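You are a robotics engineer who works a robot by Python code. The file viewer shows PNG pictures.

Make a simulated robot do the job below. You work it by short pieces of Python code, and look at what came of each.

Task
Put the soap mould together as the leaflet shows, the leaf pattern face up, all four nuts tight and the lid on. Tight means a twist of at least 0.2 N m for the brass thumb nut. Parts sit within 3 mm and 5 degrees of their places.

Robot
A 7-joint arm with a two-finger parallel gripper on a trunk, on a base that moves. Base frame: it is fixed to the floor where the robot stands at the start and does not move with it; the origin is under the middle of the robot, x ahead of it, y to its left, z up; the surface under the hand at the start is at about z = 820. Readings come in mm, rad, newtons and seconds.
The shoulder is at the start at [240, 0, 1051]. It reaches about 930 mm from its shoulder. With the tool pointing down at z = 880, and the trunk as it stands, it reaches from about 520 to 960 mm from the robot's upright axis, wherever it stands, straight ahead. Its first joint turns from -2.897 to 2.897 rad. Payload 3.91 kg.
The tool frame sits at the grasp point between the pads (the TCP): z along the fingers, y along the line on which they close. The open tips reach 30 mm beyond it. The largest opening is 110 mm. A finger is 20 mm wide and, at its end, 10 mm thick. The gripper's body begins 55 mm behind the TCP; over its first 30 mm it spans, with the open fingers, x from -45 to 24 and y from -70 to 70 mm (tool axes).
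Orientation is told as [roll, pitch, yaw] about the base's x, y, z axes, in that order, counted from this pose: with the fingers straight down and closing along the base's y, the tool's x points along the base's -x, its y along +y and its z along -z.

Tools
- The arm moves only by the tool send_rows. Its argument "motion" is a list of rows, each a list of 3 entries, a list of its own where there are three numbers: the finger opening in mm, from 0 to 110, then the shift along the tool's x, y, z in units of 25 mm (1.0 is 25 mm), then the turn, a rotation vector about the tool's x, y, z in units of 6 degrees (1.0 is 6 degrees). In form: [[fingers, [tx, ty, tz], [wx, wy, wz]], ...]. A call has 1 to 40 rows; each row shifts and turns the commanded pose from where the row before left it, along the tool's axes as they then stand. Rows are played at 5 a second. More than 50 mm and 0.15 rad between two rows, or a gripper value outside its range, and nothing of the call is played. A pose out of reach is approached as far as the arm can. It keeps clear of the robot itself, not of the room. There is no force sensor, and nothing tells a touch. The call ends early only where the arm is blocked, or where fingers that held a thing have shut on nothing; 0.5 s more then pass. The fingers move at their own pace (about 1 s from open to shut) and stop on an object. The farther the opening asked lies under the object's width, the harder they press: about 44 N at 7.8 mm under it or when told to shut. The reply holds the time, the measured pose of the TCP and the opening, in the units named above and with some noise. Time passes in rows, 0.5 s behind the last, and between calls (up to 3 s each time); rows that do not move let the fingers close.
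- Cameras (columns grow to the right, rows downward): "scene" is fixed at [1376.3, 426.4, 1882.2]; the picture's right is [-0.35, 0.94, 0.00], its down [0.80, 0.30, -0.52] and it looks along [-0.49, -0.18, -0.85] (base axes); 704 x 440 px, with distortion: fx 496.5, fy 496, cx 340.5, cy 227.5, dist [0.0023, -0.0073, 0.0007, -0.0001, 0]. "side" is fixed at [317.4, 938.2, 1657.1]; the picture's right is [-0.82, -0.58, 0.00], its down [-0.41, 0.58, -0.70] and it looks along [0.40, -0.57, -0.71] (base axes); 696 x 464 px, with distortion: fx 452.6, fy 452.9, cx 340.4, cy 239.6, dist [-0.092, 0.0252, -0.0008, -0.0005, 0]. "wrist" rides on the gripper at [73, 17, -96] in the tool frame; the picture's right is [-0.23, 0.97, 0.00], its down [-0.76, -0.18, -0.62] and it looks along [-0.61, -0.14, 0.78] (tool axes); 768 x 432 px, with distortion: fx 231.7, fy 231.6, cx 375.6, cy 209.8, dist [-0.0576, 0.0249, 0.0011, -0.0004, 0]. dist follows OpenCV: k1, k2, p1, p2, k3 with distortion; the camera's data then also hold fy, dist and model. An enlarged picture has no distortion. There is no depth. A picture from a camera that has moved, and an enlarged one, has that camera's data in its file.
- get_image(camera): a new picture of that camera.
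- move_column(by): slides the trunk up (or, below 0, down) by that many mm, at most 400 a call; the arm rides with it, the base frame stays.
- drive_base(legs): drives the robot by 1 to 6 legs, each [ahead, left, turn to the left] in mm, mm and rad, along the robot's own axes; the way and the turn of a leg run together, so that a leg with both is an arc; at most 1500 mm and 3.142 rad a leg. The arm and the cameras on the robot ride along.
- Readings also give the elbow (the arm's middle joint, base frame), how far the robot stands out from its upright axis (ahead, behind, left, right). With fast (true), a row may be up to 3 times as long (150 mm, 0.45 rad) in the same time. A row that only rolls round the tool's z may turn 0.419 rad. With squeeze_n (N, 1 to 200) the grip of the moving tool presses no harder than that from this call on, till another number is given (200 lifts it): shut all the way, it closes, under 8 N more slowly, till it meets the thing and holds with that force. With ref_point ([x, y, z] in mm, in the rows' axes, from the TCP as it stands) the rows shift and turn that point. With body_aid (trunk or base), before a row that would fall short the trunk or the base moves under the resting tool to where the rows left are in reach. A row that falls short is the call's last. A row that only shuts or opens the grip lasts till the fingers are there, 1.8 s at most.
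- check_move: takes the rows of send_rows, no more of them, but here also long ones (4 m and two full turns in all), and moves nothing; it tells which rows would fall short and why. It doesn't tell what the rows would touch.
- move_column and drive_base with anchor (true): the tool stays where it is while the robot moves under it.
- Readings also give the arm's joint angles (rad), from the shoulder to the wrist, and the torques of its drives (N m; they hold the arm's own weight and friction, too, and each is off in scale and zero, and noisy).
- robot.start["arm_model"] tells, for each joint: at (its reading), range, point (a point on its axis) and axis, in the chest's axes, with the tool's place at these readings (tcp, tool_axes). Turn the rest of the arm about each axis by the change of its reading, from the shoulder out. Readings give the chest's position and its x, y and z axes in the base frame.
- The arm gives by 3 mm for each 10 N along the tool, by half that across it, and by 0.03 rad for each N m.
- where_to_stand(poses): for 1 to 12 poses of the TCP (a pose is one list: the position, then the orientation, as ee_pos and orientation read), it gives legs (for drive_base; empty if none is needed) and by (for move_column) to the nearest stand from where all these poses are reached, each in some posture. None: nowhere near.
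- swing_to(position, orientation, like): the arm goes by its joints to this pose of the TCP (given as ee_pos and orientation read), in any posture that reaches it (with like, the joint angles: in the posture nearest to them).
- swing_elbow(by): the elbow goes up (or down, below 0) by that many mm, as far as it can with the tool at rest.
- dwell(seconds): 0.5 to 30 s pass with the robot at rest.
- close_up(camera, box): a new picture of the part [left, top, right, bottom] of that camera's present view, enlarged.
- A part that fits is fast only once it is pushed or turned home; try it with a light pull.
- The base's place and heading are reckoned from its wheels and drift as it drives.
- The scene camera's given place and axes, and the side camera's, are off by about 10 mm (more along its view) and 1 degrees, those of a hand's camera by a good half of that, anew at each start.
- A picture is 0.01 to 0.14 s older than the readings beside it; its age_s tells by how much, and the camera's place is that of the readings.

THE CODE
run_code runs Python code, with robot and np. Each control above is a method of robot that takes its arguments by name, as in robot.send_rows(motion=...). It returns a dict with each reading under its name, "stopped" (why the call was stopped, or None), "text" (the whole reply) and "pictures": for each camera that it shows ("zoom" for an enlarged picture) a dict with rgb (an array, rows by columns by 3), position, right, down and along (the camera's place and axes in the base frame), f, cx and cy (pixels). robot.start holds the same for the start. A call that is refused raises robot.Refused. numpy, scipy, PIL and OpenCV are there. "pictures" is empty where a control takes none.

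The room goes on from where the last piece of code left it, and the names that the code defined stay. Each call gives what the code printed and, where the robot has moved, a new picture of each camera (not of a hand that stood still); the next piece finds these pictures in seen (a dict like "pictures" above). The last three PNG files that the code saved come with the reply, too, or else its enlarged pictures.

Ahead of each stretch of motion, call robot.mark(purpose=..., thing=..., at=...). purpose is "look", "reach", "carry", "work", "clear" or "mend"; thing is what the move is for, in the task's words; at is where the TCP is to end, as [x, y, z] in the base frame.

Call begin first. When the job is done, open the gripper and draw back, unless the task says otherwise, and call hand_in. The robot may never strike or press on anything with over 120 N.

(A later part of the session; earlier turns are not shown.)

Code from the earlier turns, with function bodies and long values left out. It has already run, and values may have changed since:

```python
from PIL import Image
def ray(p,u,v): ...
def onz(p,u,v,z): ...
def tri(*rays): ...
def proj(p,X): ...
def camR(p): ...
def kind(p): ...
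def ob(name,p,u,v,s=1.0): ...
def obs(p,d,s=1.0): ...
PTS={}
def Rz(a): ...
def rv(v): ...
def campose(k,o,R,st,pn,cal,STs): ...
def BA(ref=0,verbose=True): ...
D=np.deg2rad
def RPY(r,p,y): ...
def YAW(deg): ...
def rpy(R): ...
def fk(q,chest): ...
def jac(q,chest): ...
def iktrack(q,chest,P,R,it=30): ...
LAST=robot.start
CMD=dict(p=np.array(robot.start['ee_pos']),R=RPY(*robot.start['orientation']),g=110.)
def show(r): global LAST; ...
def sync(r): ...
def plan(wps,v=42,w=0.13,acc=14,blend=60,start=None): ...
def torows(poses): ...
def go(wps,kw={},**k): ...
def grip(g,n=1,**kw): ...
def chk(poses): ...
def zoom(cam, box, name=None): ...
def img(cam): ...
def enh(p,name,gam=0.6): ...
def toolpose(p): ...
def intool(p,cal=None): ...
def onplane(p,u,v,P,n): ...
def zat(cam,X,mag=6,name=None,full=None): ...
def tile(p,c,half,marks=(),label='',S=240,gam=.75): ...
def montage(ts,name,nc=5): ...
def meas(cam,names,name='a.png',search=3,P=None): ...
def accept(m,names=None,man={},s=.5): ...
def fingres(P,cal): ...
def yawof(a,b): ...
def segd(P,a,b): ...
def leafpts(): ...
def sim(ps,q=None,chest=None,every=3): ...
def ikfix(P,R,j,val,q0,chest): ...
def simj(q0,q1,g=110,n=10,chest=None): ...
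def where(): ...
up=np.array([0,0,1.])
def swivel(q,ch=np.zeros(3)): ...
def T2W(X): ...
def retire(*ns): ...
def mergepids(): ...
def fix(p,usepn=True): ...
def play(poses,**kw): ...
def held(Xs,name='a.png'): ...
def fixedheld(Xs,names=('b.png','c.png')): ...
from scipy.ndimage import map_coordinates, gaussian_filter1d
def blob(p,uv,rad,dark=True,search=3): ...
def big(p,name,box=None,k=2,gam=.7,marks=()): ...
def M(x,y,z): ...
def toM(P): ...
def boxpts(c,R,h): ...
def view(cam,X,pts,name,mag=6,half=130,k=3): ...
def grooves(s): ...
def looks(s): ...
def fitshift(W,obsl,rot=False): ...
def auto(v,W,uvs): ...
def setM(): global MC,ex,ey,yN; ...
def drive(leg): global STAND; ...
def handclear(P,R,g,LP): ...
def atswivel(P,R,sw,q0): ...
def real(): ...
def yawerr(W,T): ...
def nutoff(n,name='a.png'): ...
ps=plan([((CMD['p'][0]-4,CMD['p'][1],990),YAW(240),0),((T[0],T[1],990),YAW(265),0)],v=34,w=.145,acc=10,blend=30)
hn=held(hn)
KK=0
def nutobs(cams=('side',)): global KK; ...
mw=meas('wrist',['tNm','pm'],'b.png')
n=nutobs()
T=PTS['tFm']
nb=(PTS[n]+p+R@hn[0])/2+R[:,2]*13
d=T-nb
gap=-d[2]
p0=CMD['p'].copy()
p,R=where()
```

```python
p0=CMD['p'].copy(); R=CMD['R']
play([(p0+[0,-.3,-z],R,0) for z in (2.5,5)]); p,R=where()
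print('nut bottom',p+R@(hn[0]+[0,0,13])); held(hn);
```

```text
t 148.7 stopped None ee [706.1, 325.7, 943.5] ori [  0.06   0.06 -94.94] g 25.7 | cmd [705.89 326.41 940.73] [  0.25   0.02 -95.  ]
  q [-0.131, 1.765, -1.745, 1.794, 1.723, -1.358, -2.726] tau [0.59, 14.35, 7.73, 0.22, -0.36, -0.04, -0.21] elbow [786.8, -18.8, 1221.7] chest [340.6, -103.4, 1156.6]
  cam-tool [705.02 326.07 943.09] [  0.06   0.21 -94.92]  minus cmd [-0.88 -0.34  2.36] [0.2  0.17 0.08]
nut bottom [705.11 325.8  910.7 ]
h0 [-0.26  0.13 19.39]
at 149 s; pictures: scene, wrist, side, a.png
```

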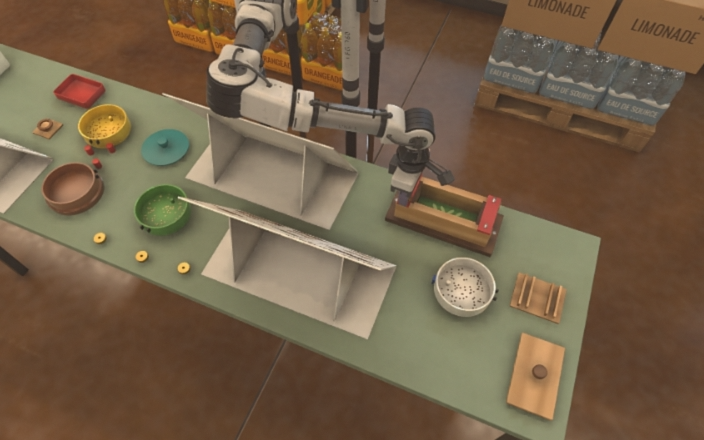

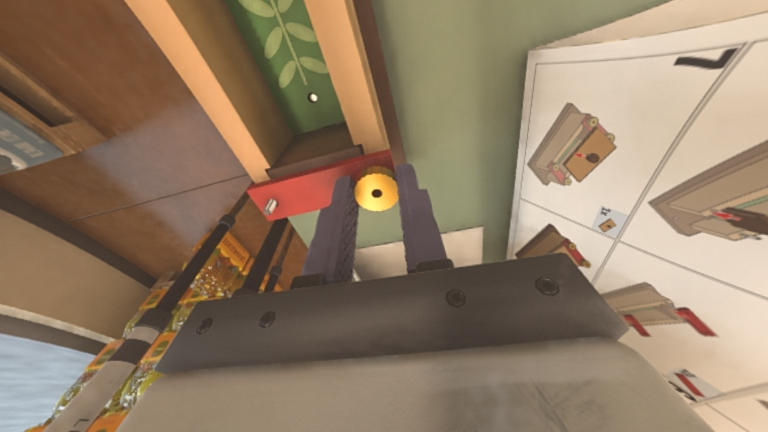

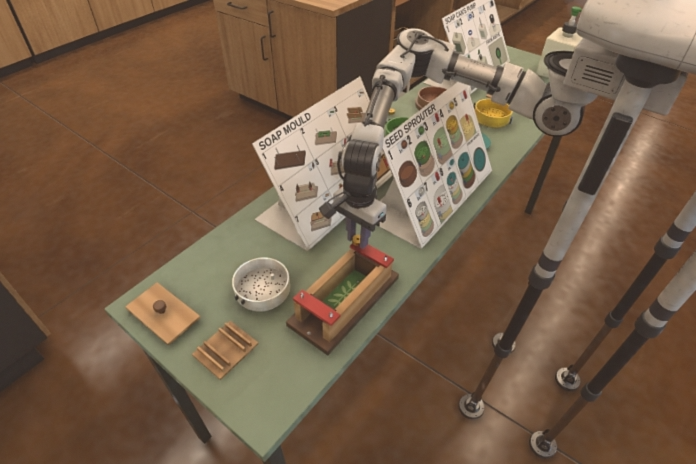

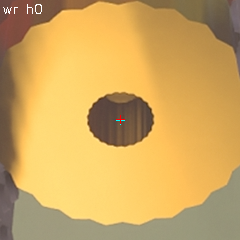

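```python
def roll(deg,g=None,step=23.5,**kw):
    g=CMD['g'] if g is None else g; n=int(np.ceil(abs(deg)/step))
    r=robot.send_rows(motion=[[float(g),[0,0,0],[0,0,deg/n/6]]]*n,**kw)
    CMD['R']=CMD['R']@Rz(D(deg)); CMD['g']=g; show(r)
    if r['stopped']: sync(r); raise RuntimeError(r['stopped'])
    return r
robot.mark(purpose="work",thing="brass thumb nut",at=[float(T[0]),float(T[1]),937.])
roll(160); p,R=where(); print('nut bottom',p+R@(hn[0]+[0,0,13])); held(hn); view('side',T,[T],'b.png',half=80,k=4);
```

```text
t 150.6 stopped None ee [706.3, 324.8, 943.5] ori [ -0.34   0.57 104.56] g 25.7 | cmd [705.89 326.41 940.73] [ -0.24   0.06 105.  ]
  q [-0.168, 1.888, -1.857, 1.794, 1.826, -1.241, 0.054] tau [-2.12, 14.23, 8.57, -0.41, 0.39, 0.93, -0.3] elbow [776.3, -8.5, 1256.2] chest [340.8, -103.6, 1156.6]
  cam-tool [705.34 326.7  943.06] [ -0.34   0.49 104.56]  minus cmd [-0.56  0.29  2.33] [-0.38 -0.2  -0.44]
nut bottom [705.42 326.83 910.67]
h0 [-0.02  0.02 19.39]
at 151 s; pictures: scene, wrist, side, a.png, b.png
```

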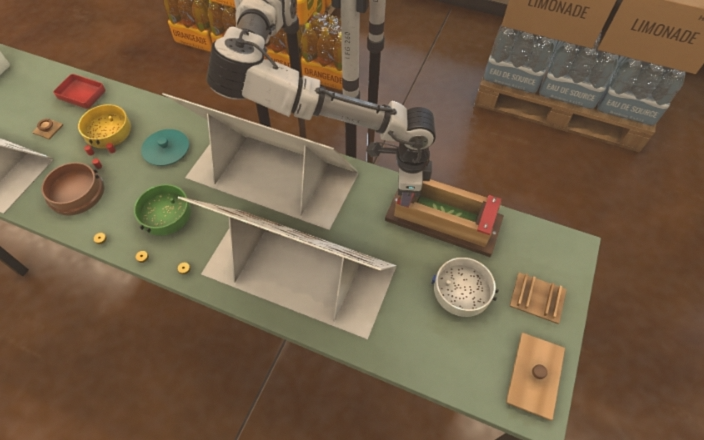

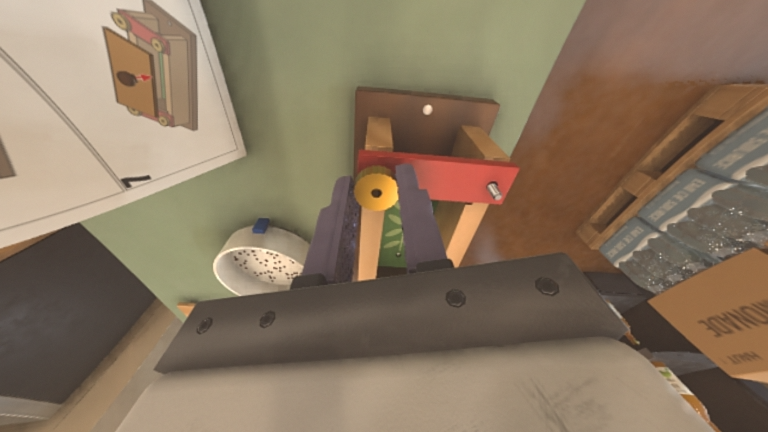

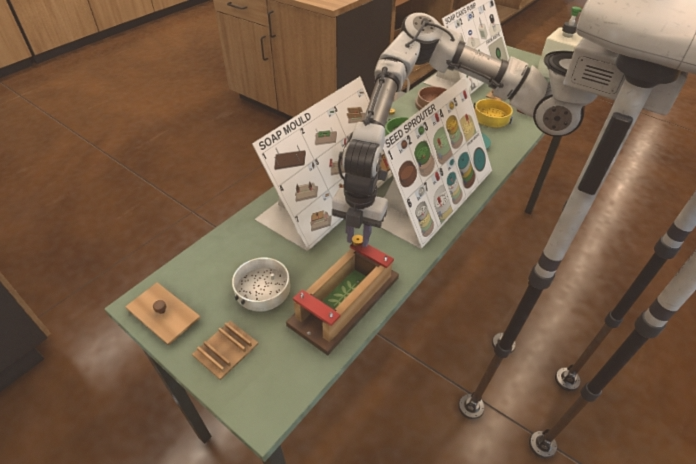

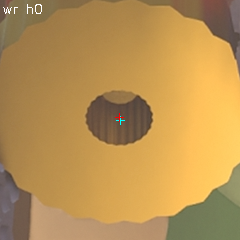

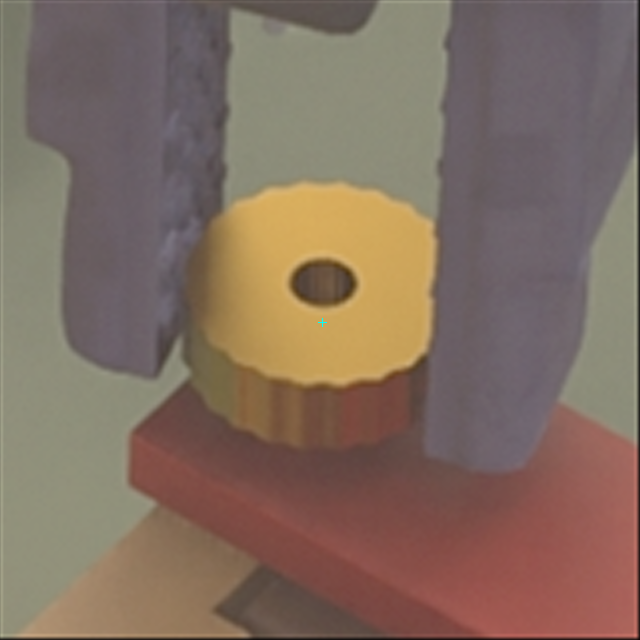

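```python
def nutz(T,zguess,name='c.png',cams=('side','scene')):
    out=[];ts=[]
    for c in cams:
        X=np.array([T[0],T[1],zguess]); z=zat(c,X); f=fix(z); uv=proj(f,X)[0]; k=z['f']/((X-f['position'])@f['along'])
        b=blob(z,uv,k*2.6,search=1.5); ts.append(tile(z,uv,k*18,[(uv,(0,255,255))]+([(b[0],(255,0,0))] if b else []),c))
        if b:
            P,e=tri(ray(f,*b[0]),(X,up))
            if e[0]<.5 and .6<b[1]/(np.pi*(3.2*k)**2*.8)<1.4: out.append((c,round(P[2],2)))
    if name: montage(ts,name)
    print('  nut top',out); return out
def sideforce(r=None):
    r=r or LAST; q=r['joint angles']; p,R,pts,ax=fk(q,np.array(r['chest position'])); c=p+R[:,2]*27
    J=np.cross(ax,c-pts)[[0,4,5],:2]/1000; t=np.array(r['joint torques'])[[0,4,5]]-[.45,-.14,-.16]; w=np.array([1/.35,1/.07,1/.07])
    F=np.linalg.lstsq(J*w[:,None],t*w,rcond=None)[0]; print('  hand pushes',F); return np.r_[F,0]
nutz(T,923.4); F=sideforce()
play([(CMD['p']-F*.15,CMD['R'],0)])
roll(160); p,R=where(); print('nut bottom',p+R@(hn[0]+[0,0,13])); held(hn); nutz(T,923); sideforce();
```

```text
nut top [('side', np.float64(922.98))]
  hand pushes [-3.7   3.76]
t 150.8 stopped None ee [706.4, 324.8, 943.5] ori [ -0.34   0.57 104.56] g 25.7 | cmd [706.45 325.85 940.73] [ -0.24   0.06 105.  ]
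  q [-0.166, 1.888, -1.857, 1.794, 1.826, -1.241, 0.054] tau [-0.52, 14.01, 8.38, -0.98, 0.07, 0.66, -0.31] elbow [776.3, -8.5, 1256.2] chest [340.7, -103.6, 1156.6]
t 152.6 stopped None ee [706.3, 325.3, 943.0] ori [  0.     0.   -55.06] g 25.7 | cmd [706.45 325.85 940.73] [  0.2   -0.14 -55.  ]
  q [-0.178, 1.932, -1.902, 1.794, 1.874, -1.187, 2.82] tau [0.46, 15.28, 7.21, -0.7, -0.06, -0.29, -0.27] elbow [768.9, -10.0, 1272.1] chest [340.7, -103.3, 1156.8]
  cam-tool [705.27 324.69 941.79] [  0.08   0.12 -55.09]  minus cmd [-1.18 -1.16  1.06] [ 0.15  0.25 -0.09]
nut bottom [705.55 324.51 909.4 ]
h0 [-0.09  0.08 19.39]
  nut top [('side', np.float64(922.6))]
  hand pushes [-0.22 -0.63]
at 153 s; pictures: scene, wrist, side, a.png, c.png
```

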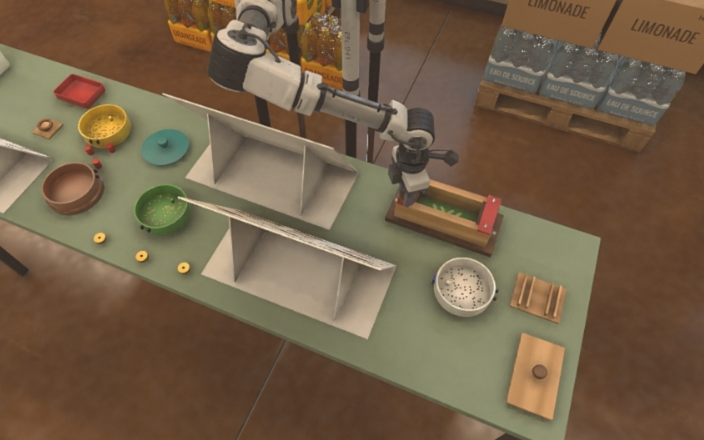

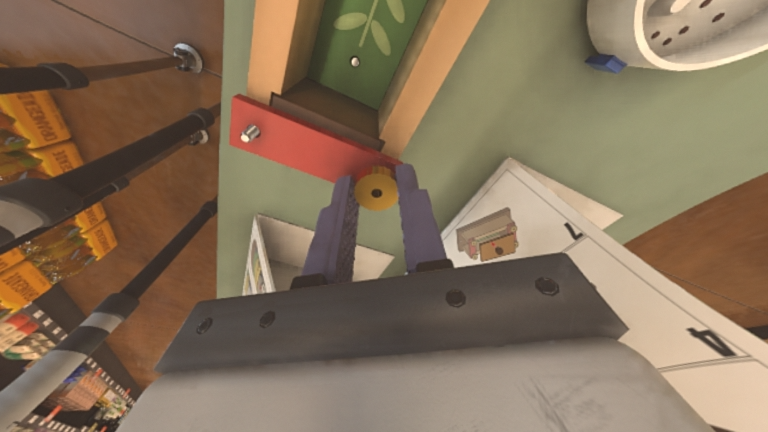

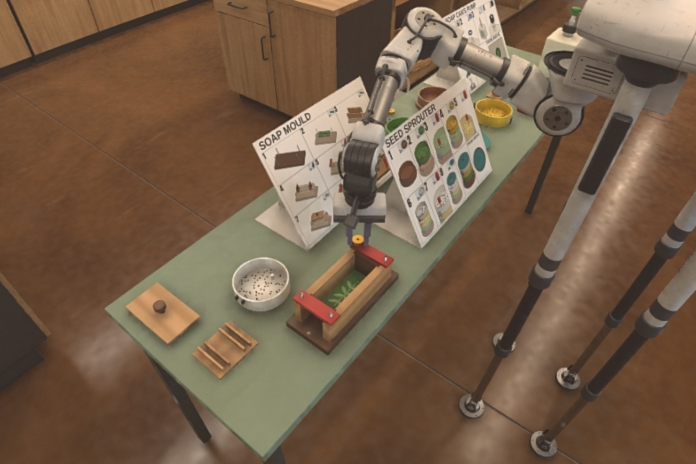

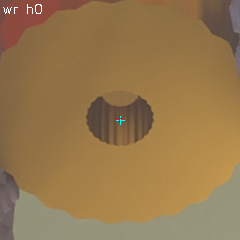

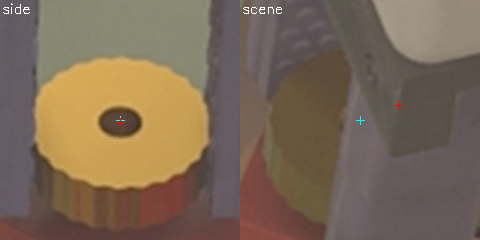

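```python
def rewind(dz=0.9,to=-2.85,shift=np.zeros(3)):
    grip(36)
    deg=np.rad2deg(to-LAST['joint angles'][6])
    r=robot.send_rows(motion=[[36.,(CMD['R'].T@(shift-up*dz)/25).tolist(),[0,0,-8/6]]]+[[36.,[0,0,0],[0,0,(deg+8)/np.ceil(abs(deg+8)/23.5)/6]]]*int(np.ceil(abs(deg+8)/23.5)))
    CMD['p']=CMD['p']+shift-up*dz; CMD['R']=CMD['R']@Rz(D(deg)); show(r)
    if r['stopped']: sync(r); raise RuntimeError(r['stopped'])
rewind(.3); p,R=where(); nutz(T,922.6,None); held([(0,0,p[2]-922.6)])
grip(0); sideforce(); roll(325); where(); nutz(T,921.7); sideforce();
```

```text
t 153.4 stopped None ee [706.9, 324.2, 943.9] ori [  0.     0.   -55.06] g 36.3 | cmd [706.45 325.85 940.73] [  0.2   -0.14 -55.  ]
  q [-0.178, 1.932, -1.901, 1.794, 1.874, -1.187, 2.82] tau [0.35, 15.43, 7.67, -1.3, -0.13, -0.17, -0.29] elbow [768.9, -10.0, 1272.1] chest [340.7, -103.3, 1156.9]
t 156.8 stopped None ee [706.9, 324.5, 943.6] ori [ -0.23  -0.11 -90.13] g 36.3 | cmd [706.45 325.85 940.43] [  0.25   0.   -90.13]
  q [-0.119, 1.665, -1.667, 1.792, 1.644, -1.457, -2.801] tau [0.56, 15.09, 8.68, 0.42, -0.12, -0.22, -0.26] elbow [793.2, -23.7, 1186.5] chest [340.7, -103.3, 1156.0]
  cam-tool [706.52 325.61 942.55] [ -0.07   0.03 -90.02]  minus cmd [ 0.07 -0.24  2.12] [0.03 0.32 0.11]
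  nut top [('side', np.float64(922.49))]
h0 [-0.85  0.24 19.95]
t 158.0 stopped None ee [707.2, 324.5, 943.6] ori [ -0.23  -0.11 -90.13] g 25.5 | cmd [706.45 325.85 940.43] [  0.25   0.   -90.13]
  q [-0.119, 1.665, -1.667, 1.792, 1.644, -1.457, -2.803] tau [0.38, 15.37, 8.64, 0.58, -0.13, -0.17, -0.27] elbow [793.2, -23.7, 1186.5] chest [340.7, -103.3, 1156.0]
  hand pushes [-0.05 -0.04]
t 161.4 stopped None ee [706.8, 325.8, 940.4] ori [ -0.11   0.   -55.12] g 25.4 | cmd [706.45 325.85 940.43] [  0.21  -0.14 -55.13]
  q [-0.178, 1.932, -1.902, 1.794, 1.874, -1.187, 2.82] tau [1.57, 16.11, 8.0, -1.27, -0.21, -0.52, -0.17] elbow [768.9, -9.0, 1273.0] chest [340.8, -103.0, 1156.0]
  cam-tool [702.96 324.82 940.13] [ -0.08   0.05 -55.13]  minus cmd [-3.49 -1.03 -0.3 ] [-0.    0.35  0.  ]
  nut top [('side', np.float64(921.57))]
  hand pushes [ 0.87 -1.47]
at 161 s; pictures: scene, wrist, side, a.png, c.png
```

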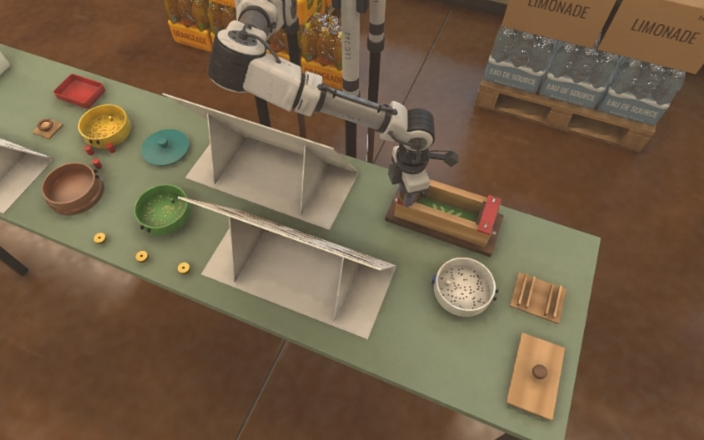

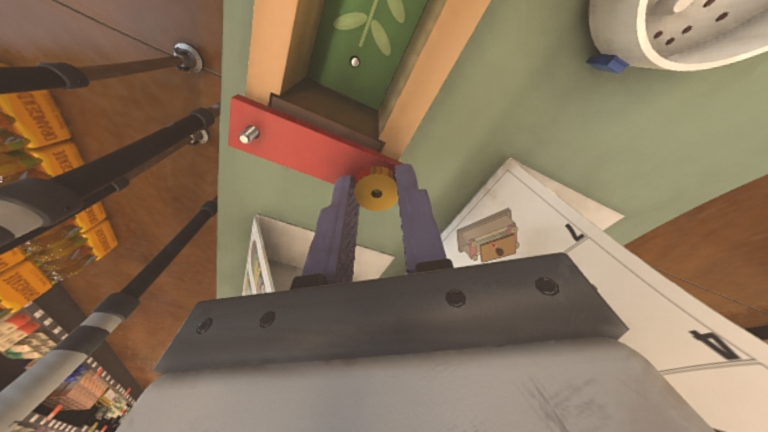

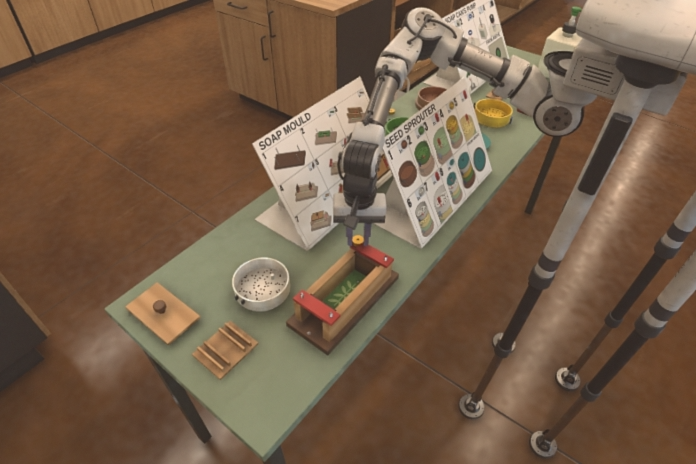

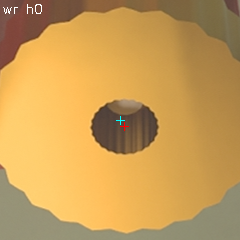

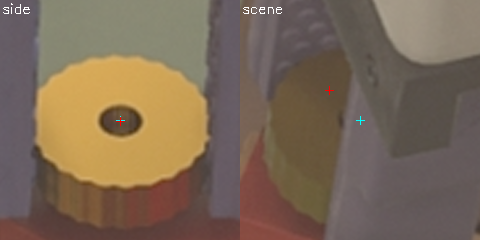

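```python
rewind(.9,shift=np.array([0,-.2,0])); grip(0); roll(325); nutz(T,920.7); sideforce();
mb=meas('side',['x'],'a.png',P={'x':np.r_[PTS['tNm'][:2],905.4]})
vs=view('side',M(-52,112,905),[M(-52,111.8,905.4),M(-52,111.8,897.4)],'a.png',half=50,k=5); vc=view('scene',M(-52,112,905),[M(-52,111.8,905.4)],'b.png',half=50,k=5)
```

```text
t 162.2 stopped None ee [706.1, 326.2, 942.1] ori [ -0.06   0.   -55.12] g 35.4 | cmd [706.45 325.85 940.43] [  0.21  -0.14 -55.13]
  q [-0.178, 1.934, -1.901, 1.794, 1.876, -1.189, 2.819] tau [0.28, 15.48, 7.61, -1.22, -0.08, -0.12, -0.28] elbow [768.9, -9.0, 1273.0] chest [340.7, -103.3, 1156.2]
t 165.8 stopped None ee [708.6, 324.3, 941.2] ori [  0.11  -0.11 -90.24] g 35.4 | cmd [706.45 325.65 939.53] [  0.25   0.   -90.32]
  q [-0.12, 1.67, -1.672, 1.791, 1.646, -1.456, -2.8] tau [0.4, 15.0, 8.89, 0.65, -0.16, -0.26, -0.27] elbow [791.2, -24.8, 1186.0] chest [340.7, -103.3, 1155.9]
t 167.0 stopped None ee [706.5, 325.4, 941.3] ori [  0.    -0.23 -90.07] g 25.4 | cmd [706.45 325.65 939.53] [  0.25   0.   -90.32]
  q [-0.12, 1.669, -1.672, 1.791, 1.648, -1.456, -2.803] tau [1.08, 15.7, 8.61, -0.84, -0.77, -0.22, -0.3] elbow [791.2, -24.8, 1186.0] chest [340.5, -103.3, 1155.9]
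t 170.3 stopped None ee [706.5, 326.0, 940.8] ori [  0.11   0.   -55.46] g 25.3 | cmd [706.45 325.65 939.53] [  0.21  -0.14 -55.32]
  q [-0.178, 1.93, -1.902, 1.796, 1.871, -1.187, 2.829] tau [0.12, 15.58, 7.65, -0.92, -0.1, -0.19, -0.23] elbow [773.0, -8.4, 1270.5] chest [340.7, -103.3, 1156.3]
  nut top [('side', np.float64(920.64))]
  hand pushes [-0.24 -0.13]
at 170 s; pictures: scene, wrist, side, c.png, a.png, b.png
```

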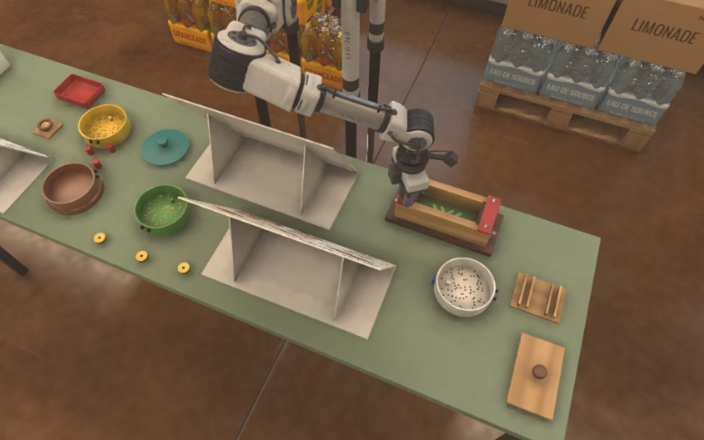

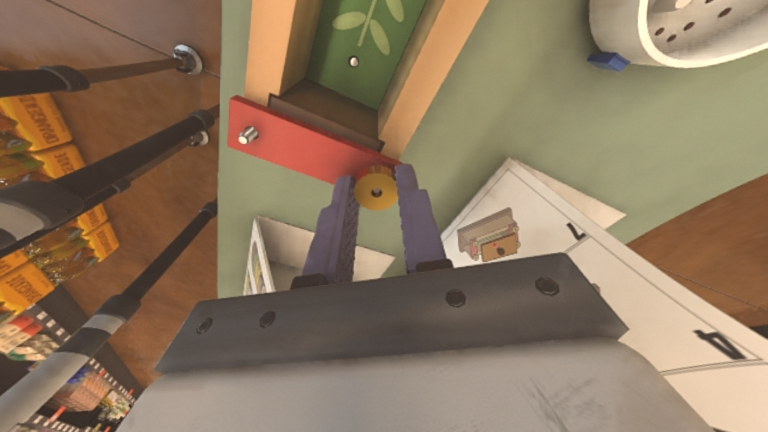

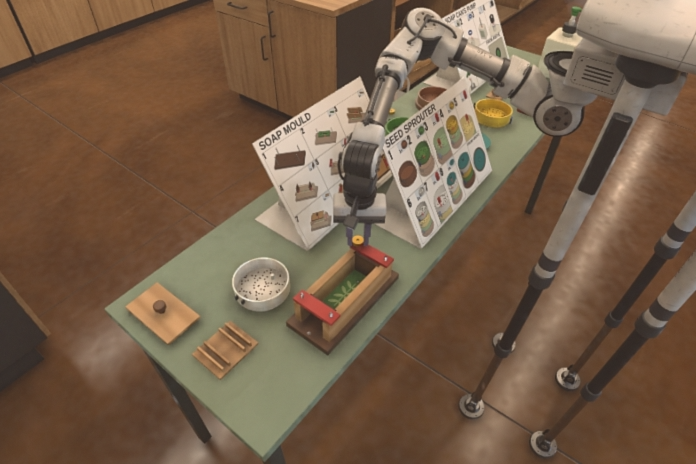

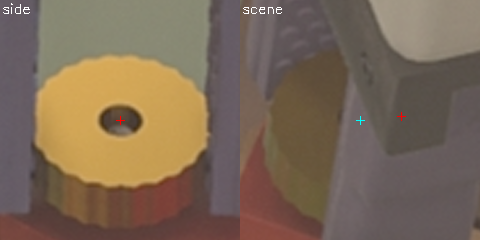

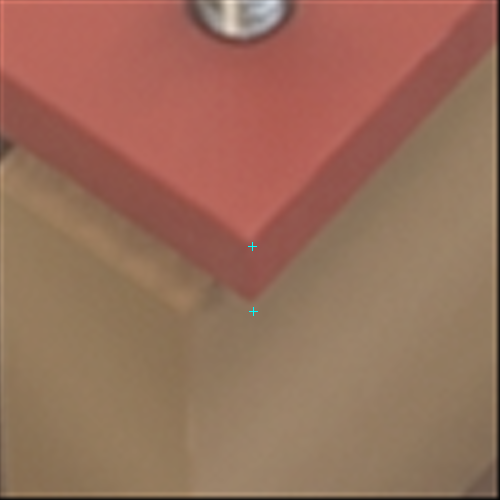

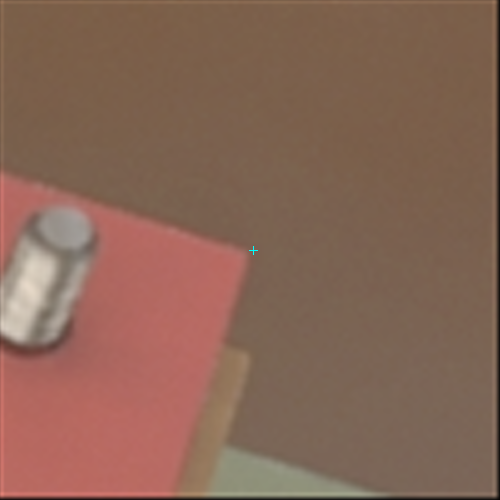

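```python
def tq(): return LAST['joint torques'][6]+.265
rewind(.9); grip(0); roll(235); nutz(T,920,None); print('torque',tq())
if tq()<.15:
    roll(90); nutz(T,919.7); print('torque',tq())
```

```text
t 171.0 stopped None ee [706.4, 326.0, 940.8] ori [  0.11   0.   -55.46] g 35.7 | cmd [706.45 325.65 939.53] [  0.21  -0.14 -55.32]
  q [-0.178, 1.929, -1.902, 1.796, 1.869, -1.187, 2.829] tau [0.49, 15.13, 7.64, -1.27, -0.12, -0.18, -0.31] elbow [773.0, -8.4, 1270.5] chest [340.7, -103.3, 1156.4]
t 174.6 stopped None ee [706.4, 326.8, 940.9] ori [  0.11  -0.11 -89.95] g 35.7 | cmd [706.45 325.65 938.63] [  0.25  -0.   -89.94]
  q [-0.122, 1.663, -1.672, 1.792, 1.639, -1.456, -2.803] tau [0.14, 15.37, 8.79, 0.52, -0.22, -0.25, -0.29] elbow [790.1, -21.7, 1184.3] chest [340.7, -103.3, 1156.0]
t 175.9 stopped None ee [706.6, 326.9, 940.9] ori [  0.34  -0.06 -89.73] g 25.8 | cmd [706.45 325.65 938.63] [  0.25  -0.   -89.94]
  q [-0.122, 1.665, -1.672, 1.792, 1.639, -1.456, -2.806] tau [0.37, 15.47, 8.64, 0.62, -0.13, -0.17, -0.3] elbow [790.1, -21.7, 1184.3] chest [340.7, -103.3, 1156.0]
t 178.4 stopped None ee [705.3, 324.8, 940.2] ori [-0.23  0.11 34.95] g 25.8 | cmd [706.45 325.65 938.63] [-0.14 -0.2  35.06]
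  q [-0.145, 1.815, -1.801, 1.798, 1.765, -1.3, 1.283] tau [0.61, 16.23, 9.18, -2.25, -0.59, -0.12, -0.23] elbow [782.8, -14.7, 1231.8] chest [340.7, -103.1, 1156.6]
  nut top [('scene', np.float64(920.16))]
torque 0.035
t 179.7 stopped None ee [706.4, 326.8, 938.8] ori [  0.     0.23 -54.83] g 25.8 | cmd [706.45 325.65 938.63] [  0.2   -0.14 -54.94]
  q [-0.171, 1.908, -1.885, 1.794, 1.852, -1.201, 2.822] tau [1.42, 16.34, 7.73, -1.57, -0.08, -0.69, -0.22] elbow [771.8, -10.3, 1264.4] chest [340.8, -103.0, 1156.8]
  nut top [('side', np.float64(919.73))]
torque 0.04500000000000001
at 180 s; pictures: scene, wrist, side, c.png
```

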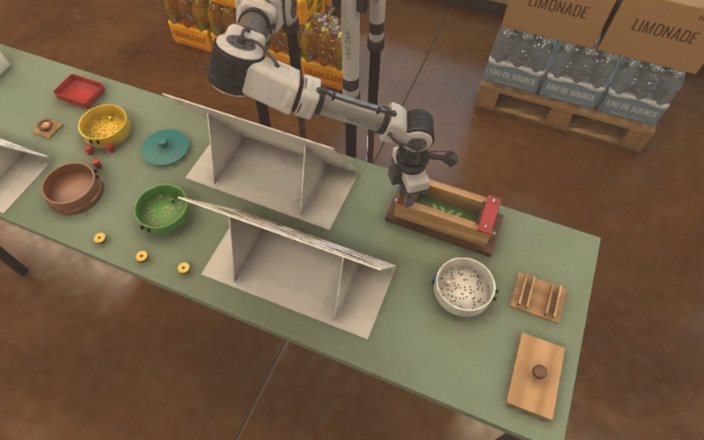

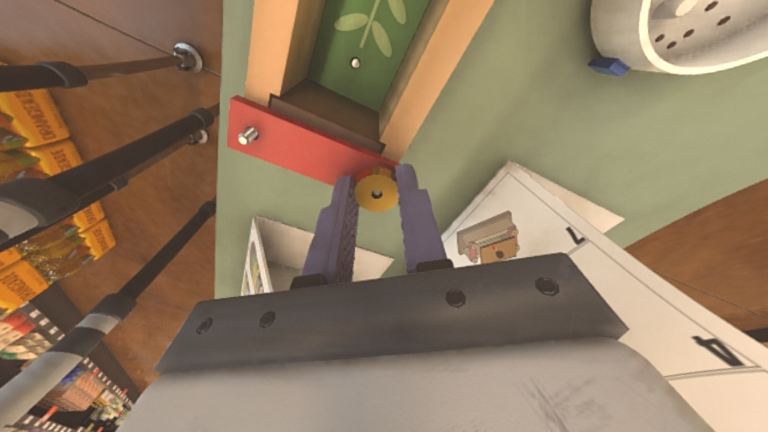

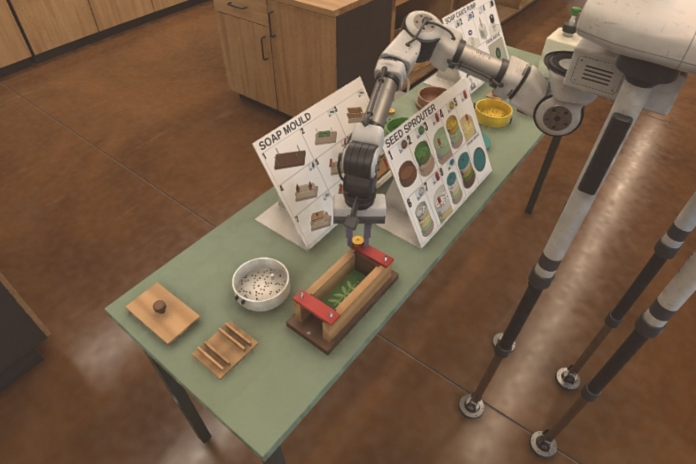

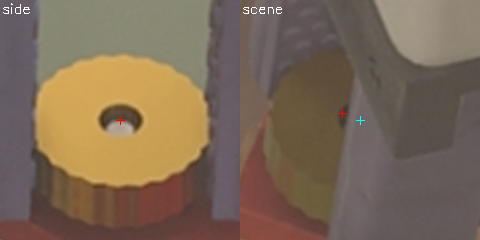

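```python
rewind(.2); grip(0); tot=0
for a in (60,45,45,45,45,45):
    roll(a); tot+=a; print('   ',tot,'torque',tq())
    if tq()>.15: break
nutz(T,919.5); sideforce(); p,R=where(); held([(0,0,p[2]-919.4)]);
```

```text
t 180.4 stopped None ee [707.1, 325.1, 941.2] ori [ -0.06   0.23 -54.95] g 36.0 | cmd [706.45 325.65 938.63] [  0.2   -0.14 -54.94]
  q [-0.168, 1.909, -1.885, 1.796, 1.852, -1.203, 2.824] tau [0.38, 15.54, 7.94, -0.99, -0.11, -0.19, -0.31] elbow [772.6, -10.2, 1266.2] chest [340.7, -103.4, 1156.9]
t 184.0 stopped None ee [706.9, 325.5, 941.0] ori [  0.11  -0.11 -89.84] g 36.0 | cmd [706.45 325.65 938.43] [  0.25  -0.   -89.84]
  q [-0.119, 1.669, -1.676, 1.794, 1.644, -1.45, -2.806] tau [0.49, 15.88, 9.04, 0.57, -0.05, -0.24, -0.27] elbow [792.7, -22.2, 1183.6] chest [340.7, -103.3, 1156.4]
t 185.3 stopped None ee [706.8, 325.5, 941.2] ori [ -0.11  -0.11 -89.5 ] g 26.0 | cmd [706.45 325.65 938.43] [  0.25  -0.   -89.84]
  q [-0.119, 1.669, -1.676, 1.794, 1.644, -1.45, -2.808] tau [0.37, 15.28, 8.67, 0.41, -0.15, -0.2, -0.28] elbow [792.7, -22.2, 1183.6] chest [340.7, -103.3, 1156.4]
t 186.4 stopped None ee [706.7, 325.6, 941.1] ori [   0.06   -0.29 -149.71] g 25.9 | cmd [706.45 325.65 938.43] [   0.13    0.22 -149.84]
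  q [-0.122, 1.703, -1.696, 1.792, 1.677, -1.421, -1.765] tau [0.96, 15.02, 7.75, -0.61, -0.86, -0.05, -0.19] elbow [791.2, -21.0, 1196.8] chest [340.4, -103.4, 1152.5]
    60 torque 0.07500000000000001
t 187.2 stopped None ee [706.1, 325.6, 940.3] ori [  0.06   0.   165.01] g 25.9 | cmd [706.45 325.65 938.43] [ -0.06   0.24 165.16]
  q [-0.124, 1.703, -1.705, 1.794, 1.672, -1.412, -0.972] tau [1.34, 15.6, 8.86, -1.21, -0.67, -0.16, -0.23] elbow [790.9, -23.6, 1199.7] chest [341.1, -103.2, 1156.2]
    105 torque 0.035
t 188.0 stopped None ee [706.3, 325.7, 940.2] ori [ -0.06  -0.11 120.21] g 25.9 | cmd [706.45 325.65 938.43] [ -0.22   0.13 120.16]
  q [-0.127, 1.733, -1.73, 1.794, 1.698, -1.379, -0.194] tau [1.36, 16.13, 8.89, -0.84, -0.74, -0.09, -0.15] elbow [789.6, -19.2, 1208.9] chest [341.1, -103.2, 1156.2]
    150 torque 0.11500000000000002
t 188.8 stopped None ee [706.4, 325.7, 940.1] ori [ 0.   -0.23 75.57] g 25.9 | cmd [706.45 325.65 938.43] [-0.24 -0.06 75.16]
  q [-0.133, 1.766, -1.758, 1.798, 1.721, -1.346, 0.581] tau [1.31, 15.73, 7.91, 0.22, -0.02, -0.58, -0.09] elbow [786.9, -23.7, 1218.7] chest [341.3, -102.9, 1156.6]
    195 torque 0.17500000000000002
  nut top []
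  hand pushes [ 0.16 -1.94]
  cam-tool [707.   325.14 939.73] [ 0.01 -0.2  75.64]  minus cmd [ 0.55 -0.51  1.3 ] [0.2  0.21 0.48]
h0 [ 0.14  0.03 20.33]
at 189 s; pictures: scene, wrist, side, c.png, a.png
```

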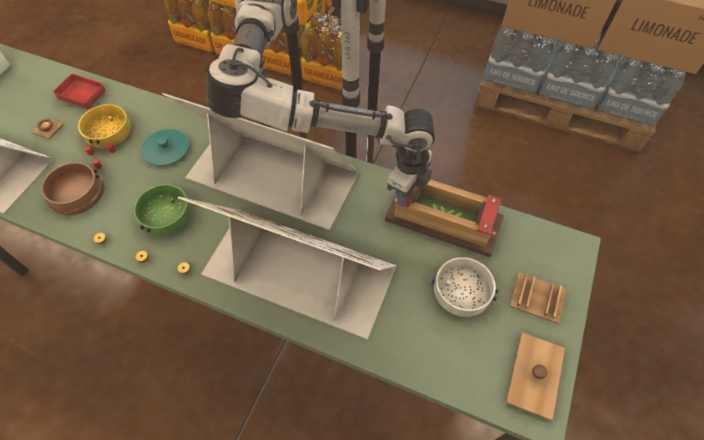

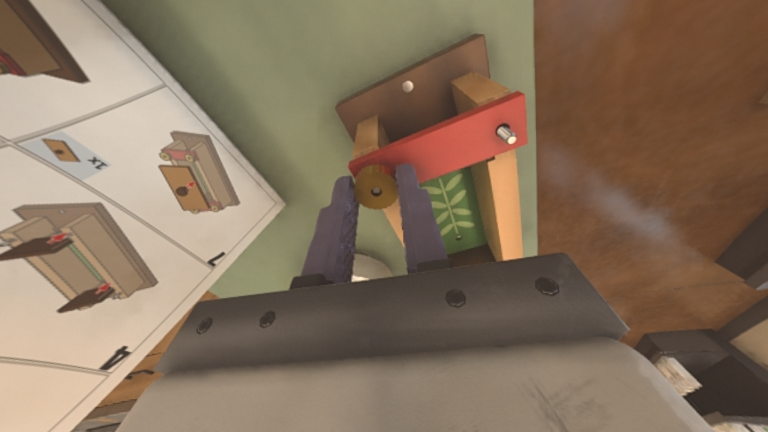

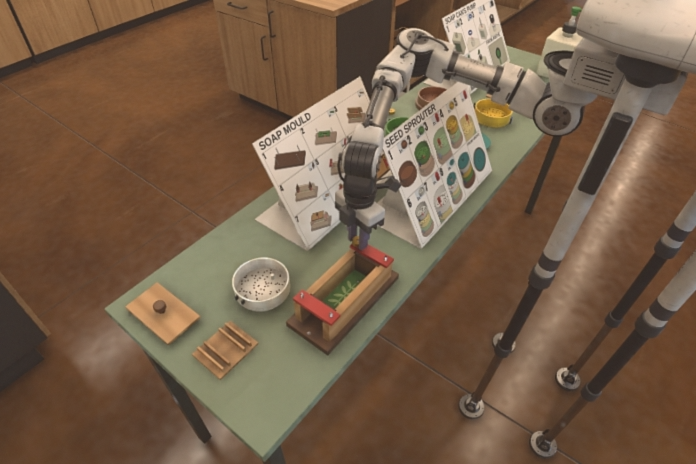

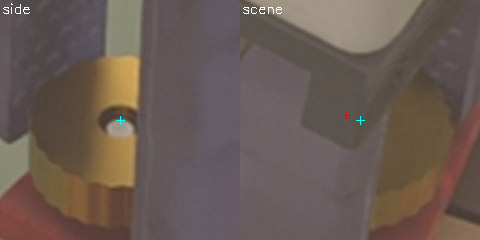

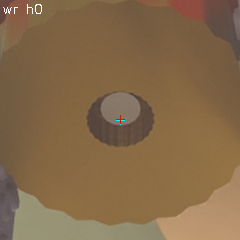

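```python
def knurl(zt=20.3,name=None):
    z=zat('wrist',T2W([0,0,zt]),mag=5); f=intool(z); uv=proj(f,[0,0,zt])[0]; k=z['f']/((np.array([0,0,zt])-f['position'])@f['along'])
    b=blob(z,uv,k*2.6,search=1); c=onz(f,*b[0],zt); I=z['rgb'].astype(np.float32)
    th=np.deg2rad(np.arange(0,360,.5)); out=[]
    for r0,r1,mask in((2.7,3.9,np.ones(720,bool)),(12.8,14.8,np.abs(np.cos(th))>.72)):
        rr=np.arange(r0,r1,.02); X=c+np.stack([np.outer(np.cos(th),rr),np.outer(np.sin(th),rr),np.zeros((720,len(rr)))],-1); U=proj(f,X.reshape(-1,3))
        S=np.stack([map_coordinates(I[...,j],[U[:,1],U[:,0]],order=1) for j in range(3)],-1).reshape(720,len(rr),3)
        g=np.linalg.norm(gaussian_filter1d(S,3,axis=1,order=1),axis=2)**3; r=(g*rr).sum(1)/g.sum(1); r=r-gaussian_filter1d(r,20,mode='wrap')
        a=(r*np.exp(-24j*th))[mask].mean(); out+=[round((-np.rad2deg(np.angle(a))/24)%15,2),round(abs(a),3)]
    print('  knurl phase/amp bore, rim',out,'centre',c)
    if name: big(z,name,k=1)
    return out[0]
knurl(name='a.png'); roll(20,step=10); tot+=20; print(tot,tq()); knurl(name='b.png')
```

```text
knurl phase/amp bore, rim [np.float64(2.63), np.float64(0.016), np.float64(3.36), np.float64(0.105)] centre [ 0.19  0.05 20.3 ]
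t 189.6 stopped None ee [706.4, 325.7, 940.0] ori [-0.17 -0.06 55.  ] g 25.7 | cmd [706.45 325.65 938.43] [-0.21 -0.14 55.16]
  q [-0.138, 1.787, -1.773, 1.794, 1.74, -1.33, 0.937] tau [-0.53, 15.46, 8.73, 0.07, -0.06, 0.13, -0.22] elbow [784.5, -17.7, 1225.6] chest [341.3, -104.0, 1154.3]
215 0.04500000000000001
  knurl phase/amp bore, rim [np.float64(12.77), np.float64(0.02), np.float64(12.59), np.float64(0.111)] centre [ 0.14 -0.03 20.3 ]
at 190 s; pictures: scene, wrist, side, a.png, b.png
```

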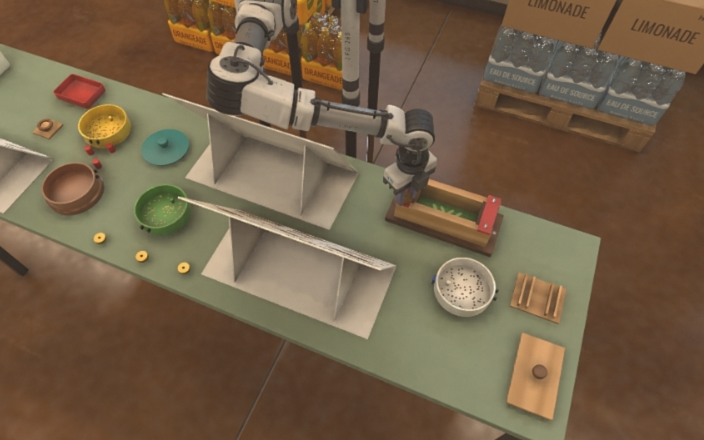

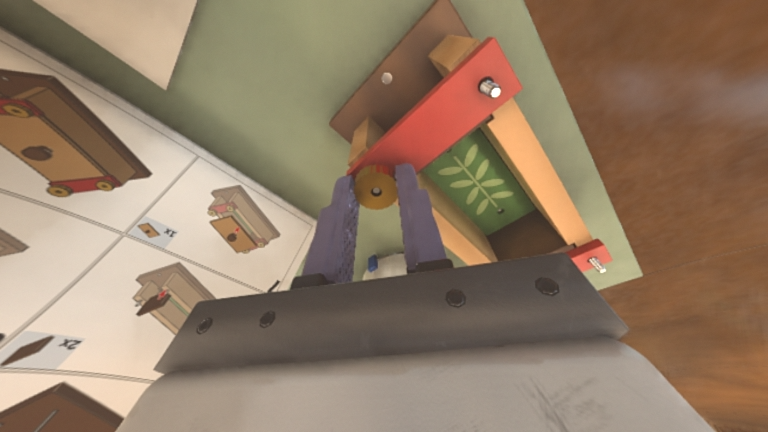

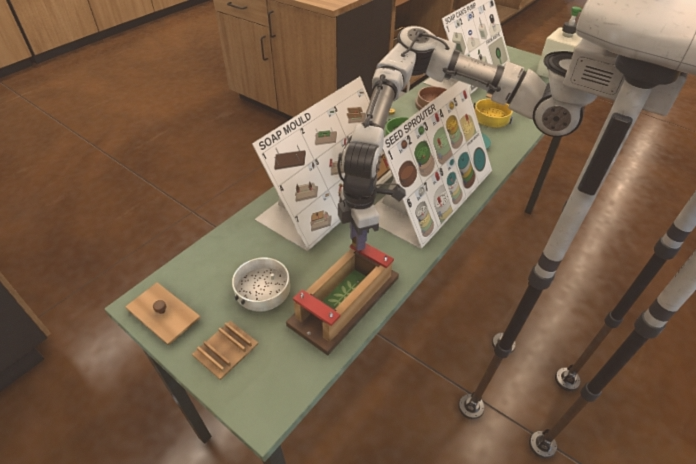

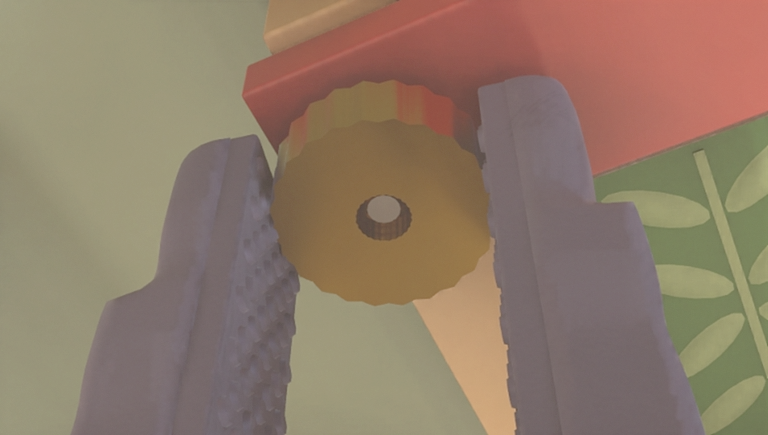

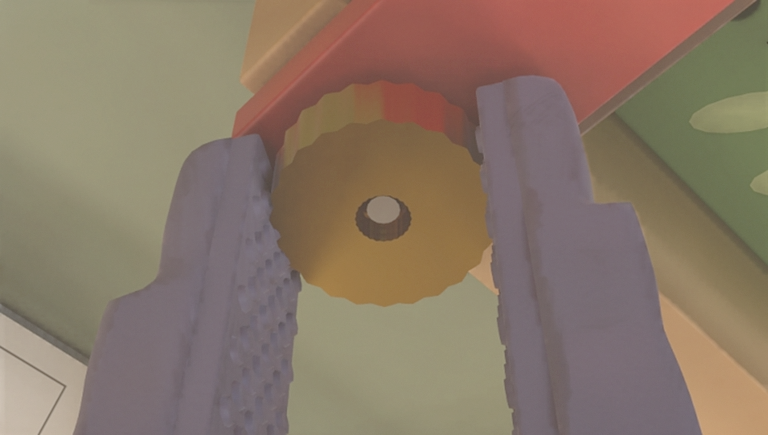

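```python
grip(0,squeeze_n=32); knurl(); 
for i in range(2):
    roll(11,step=11); print(tq()); knurl()
```

```text
t 190.2 stopped None ee [706.4, 325.7, 940.0] ori [-0.11 -0.06 55.06] g 25.4 | cmd [706.45 325.65 938.43] [-0.21 -0.14 55.16]
  q [-0.138, 1.787, -1.773, 1.794, 1.74, -1.33, 0.937] tau [0.41, 15.37, 8.58, 0.11, -0.17, 0.16, -0.29] elbow [784.5, -17.7, 1225.6] chest [341.2, -103.9, 1154.3]
  knurl phase/amp bore, rim [np.float64(12.81), np.float64(0.019), np.float64(12.57), np.float64(0.111)] centre [ 0.13 -0.01 20.3 ]
t 190.9 stopped None ee [706.4, 325.7, 939.9] ori [-0.11 -0.06 44.86] g 25.9 | cmd [706.45 325.65 938.43] [-0.17 -0.18 44.16]
  q [-0.141, 1.803, -1.785, 1.794, 1.752, -1.316, 1.11] tau [0.66, 15.5, 8.23, -0.22, 0.04, 0.0, 0.12] elbow [784.7, -15.9, 1231.0] chest [341.3, -103.9, 1154.3]
0.385
  knurl phase/amp bore, rim [np.float64(7.6), np.float64(0.015), np.float64(7.57), np.float64(0.1)] centre [ 0.05 -0.05 20.3 ]
t 191.5 stopped None ee [706.4, 325.6, 939.9] ori [-0.11 -0.11 33.52] g 25.9 | cmd [706.45 325.65 938.43] [-0.14 -0.21 33.16]
  q [-0.141, 1.805, -1.789, 1.794, 1.756, -1.314, 1.309] tau [0.26, 15.67, 8.24, -0.58, 0.07, -0.08, 0.0] elbow [785.1, -17.1, 1231.6] chest [341.2, -103.9, 1154.3]
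0.265
  knurl phase/amp bore, rim [np.float64(12.42), np.float64(0.019), np.float64(12.15), np.float64(0.11)] centre [ 0.02  0.   20.3 ]
at 192 s; pictures: scene, wrist, side, 860_zoom.png, 864_zoom.png, 868_zoom.png
```

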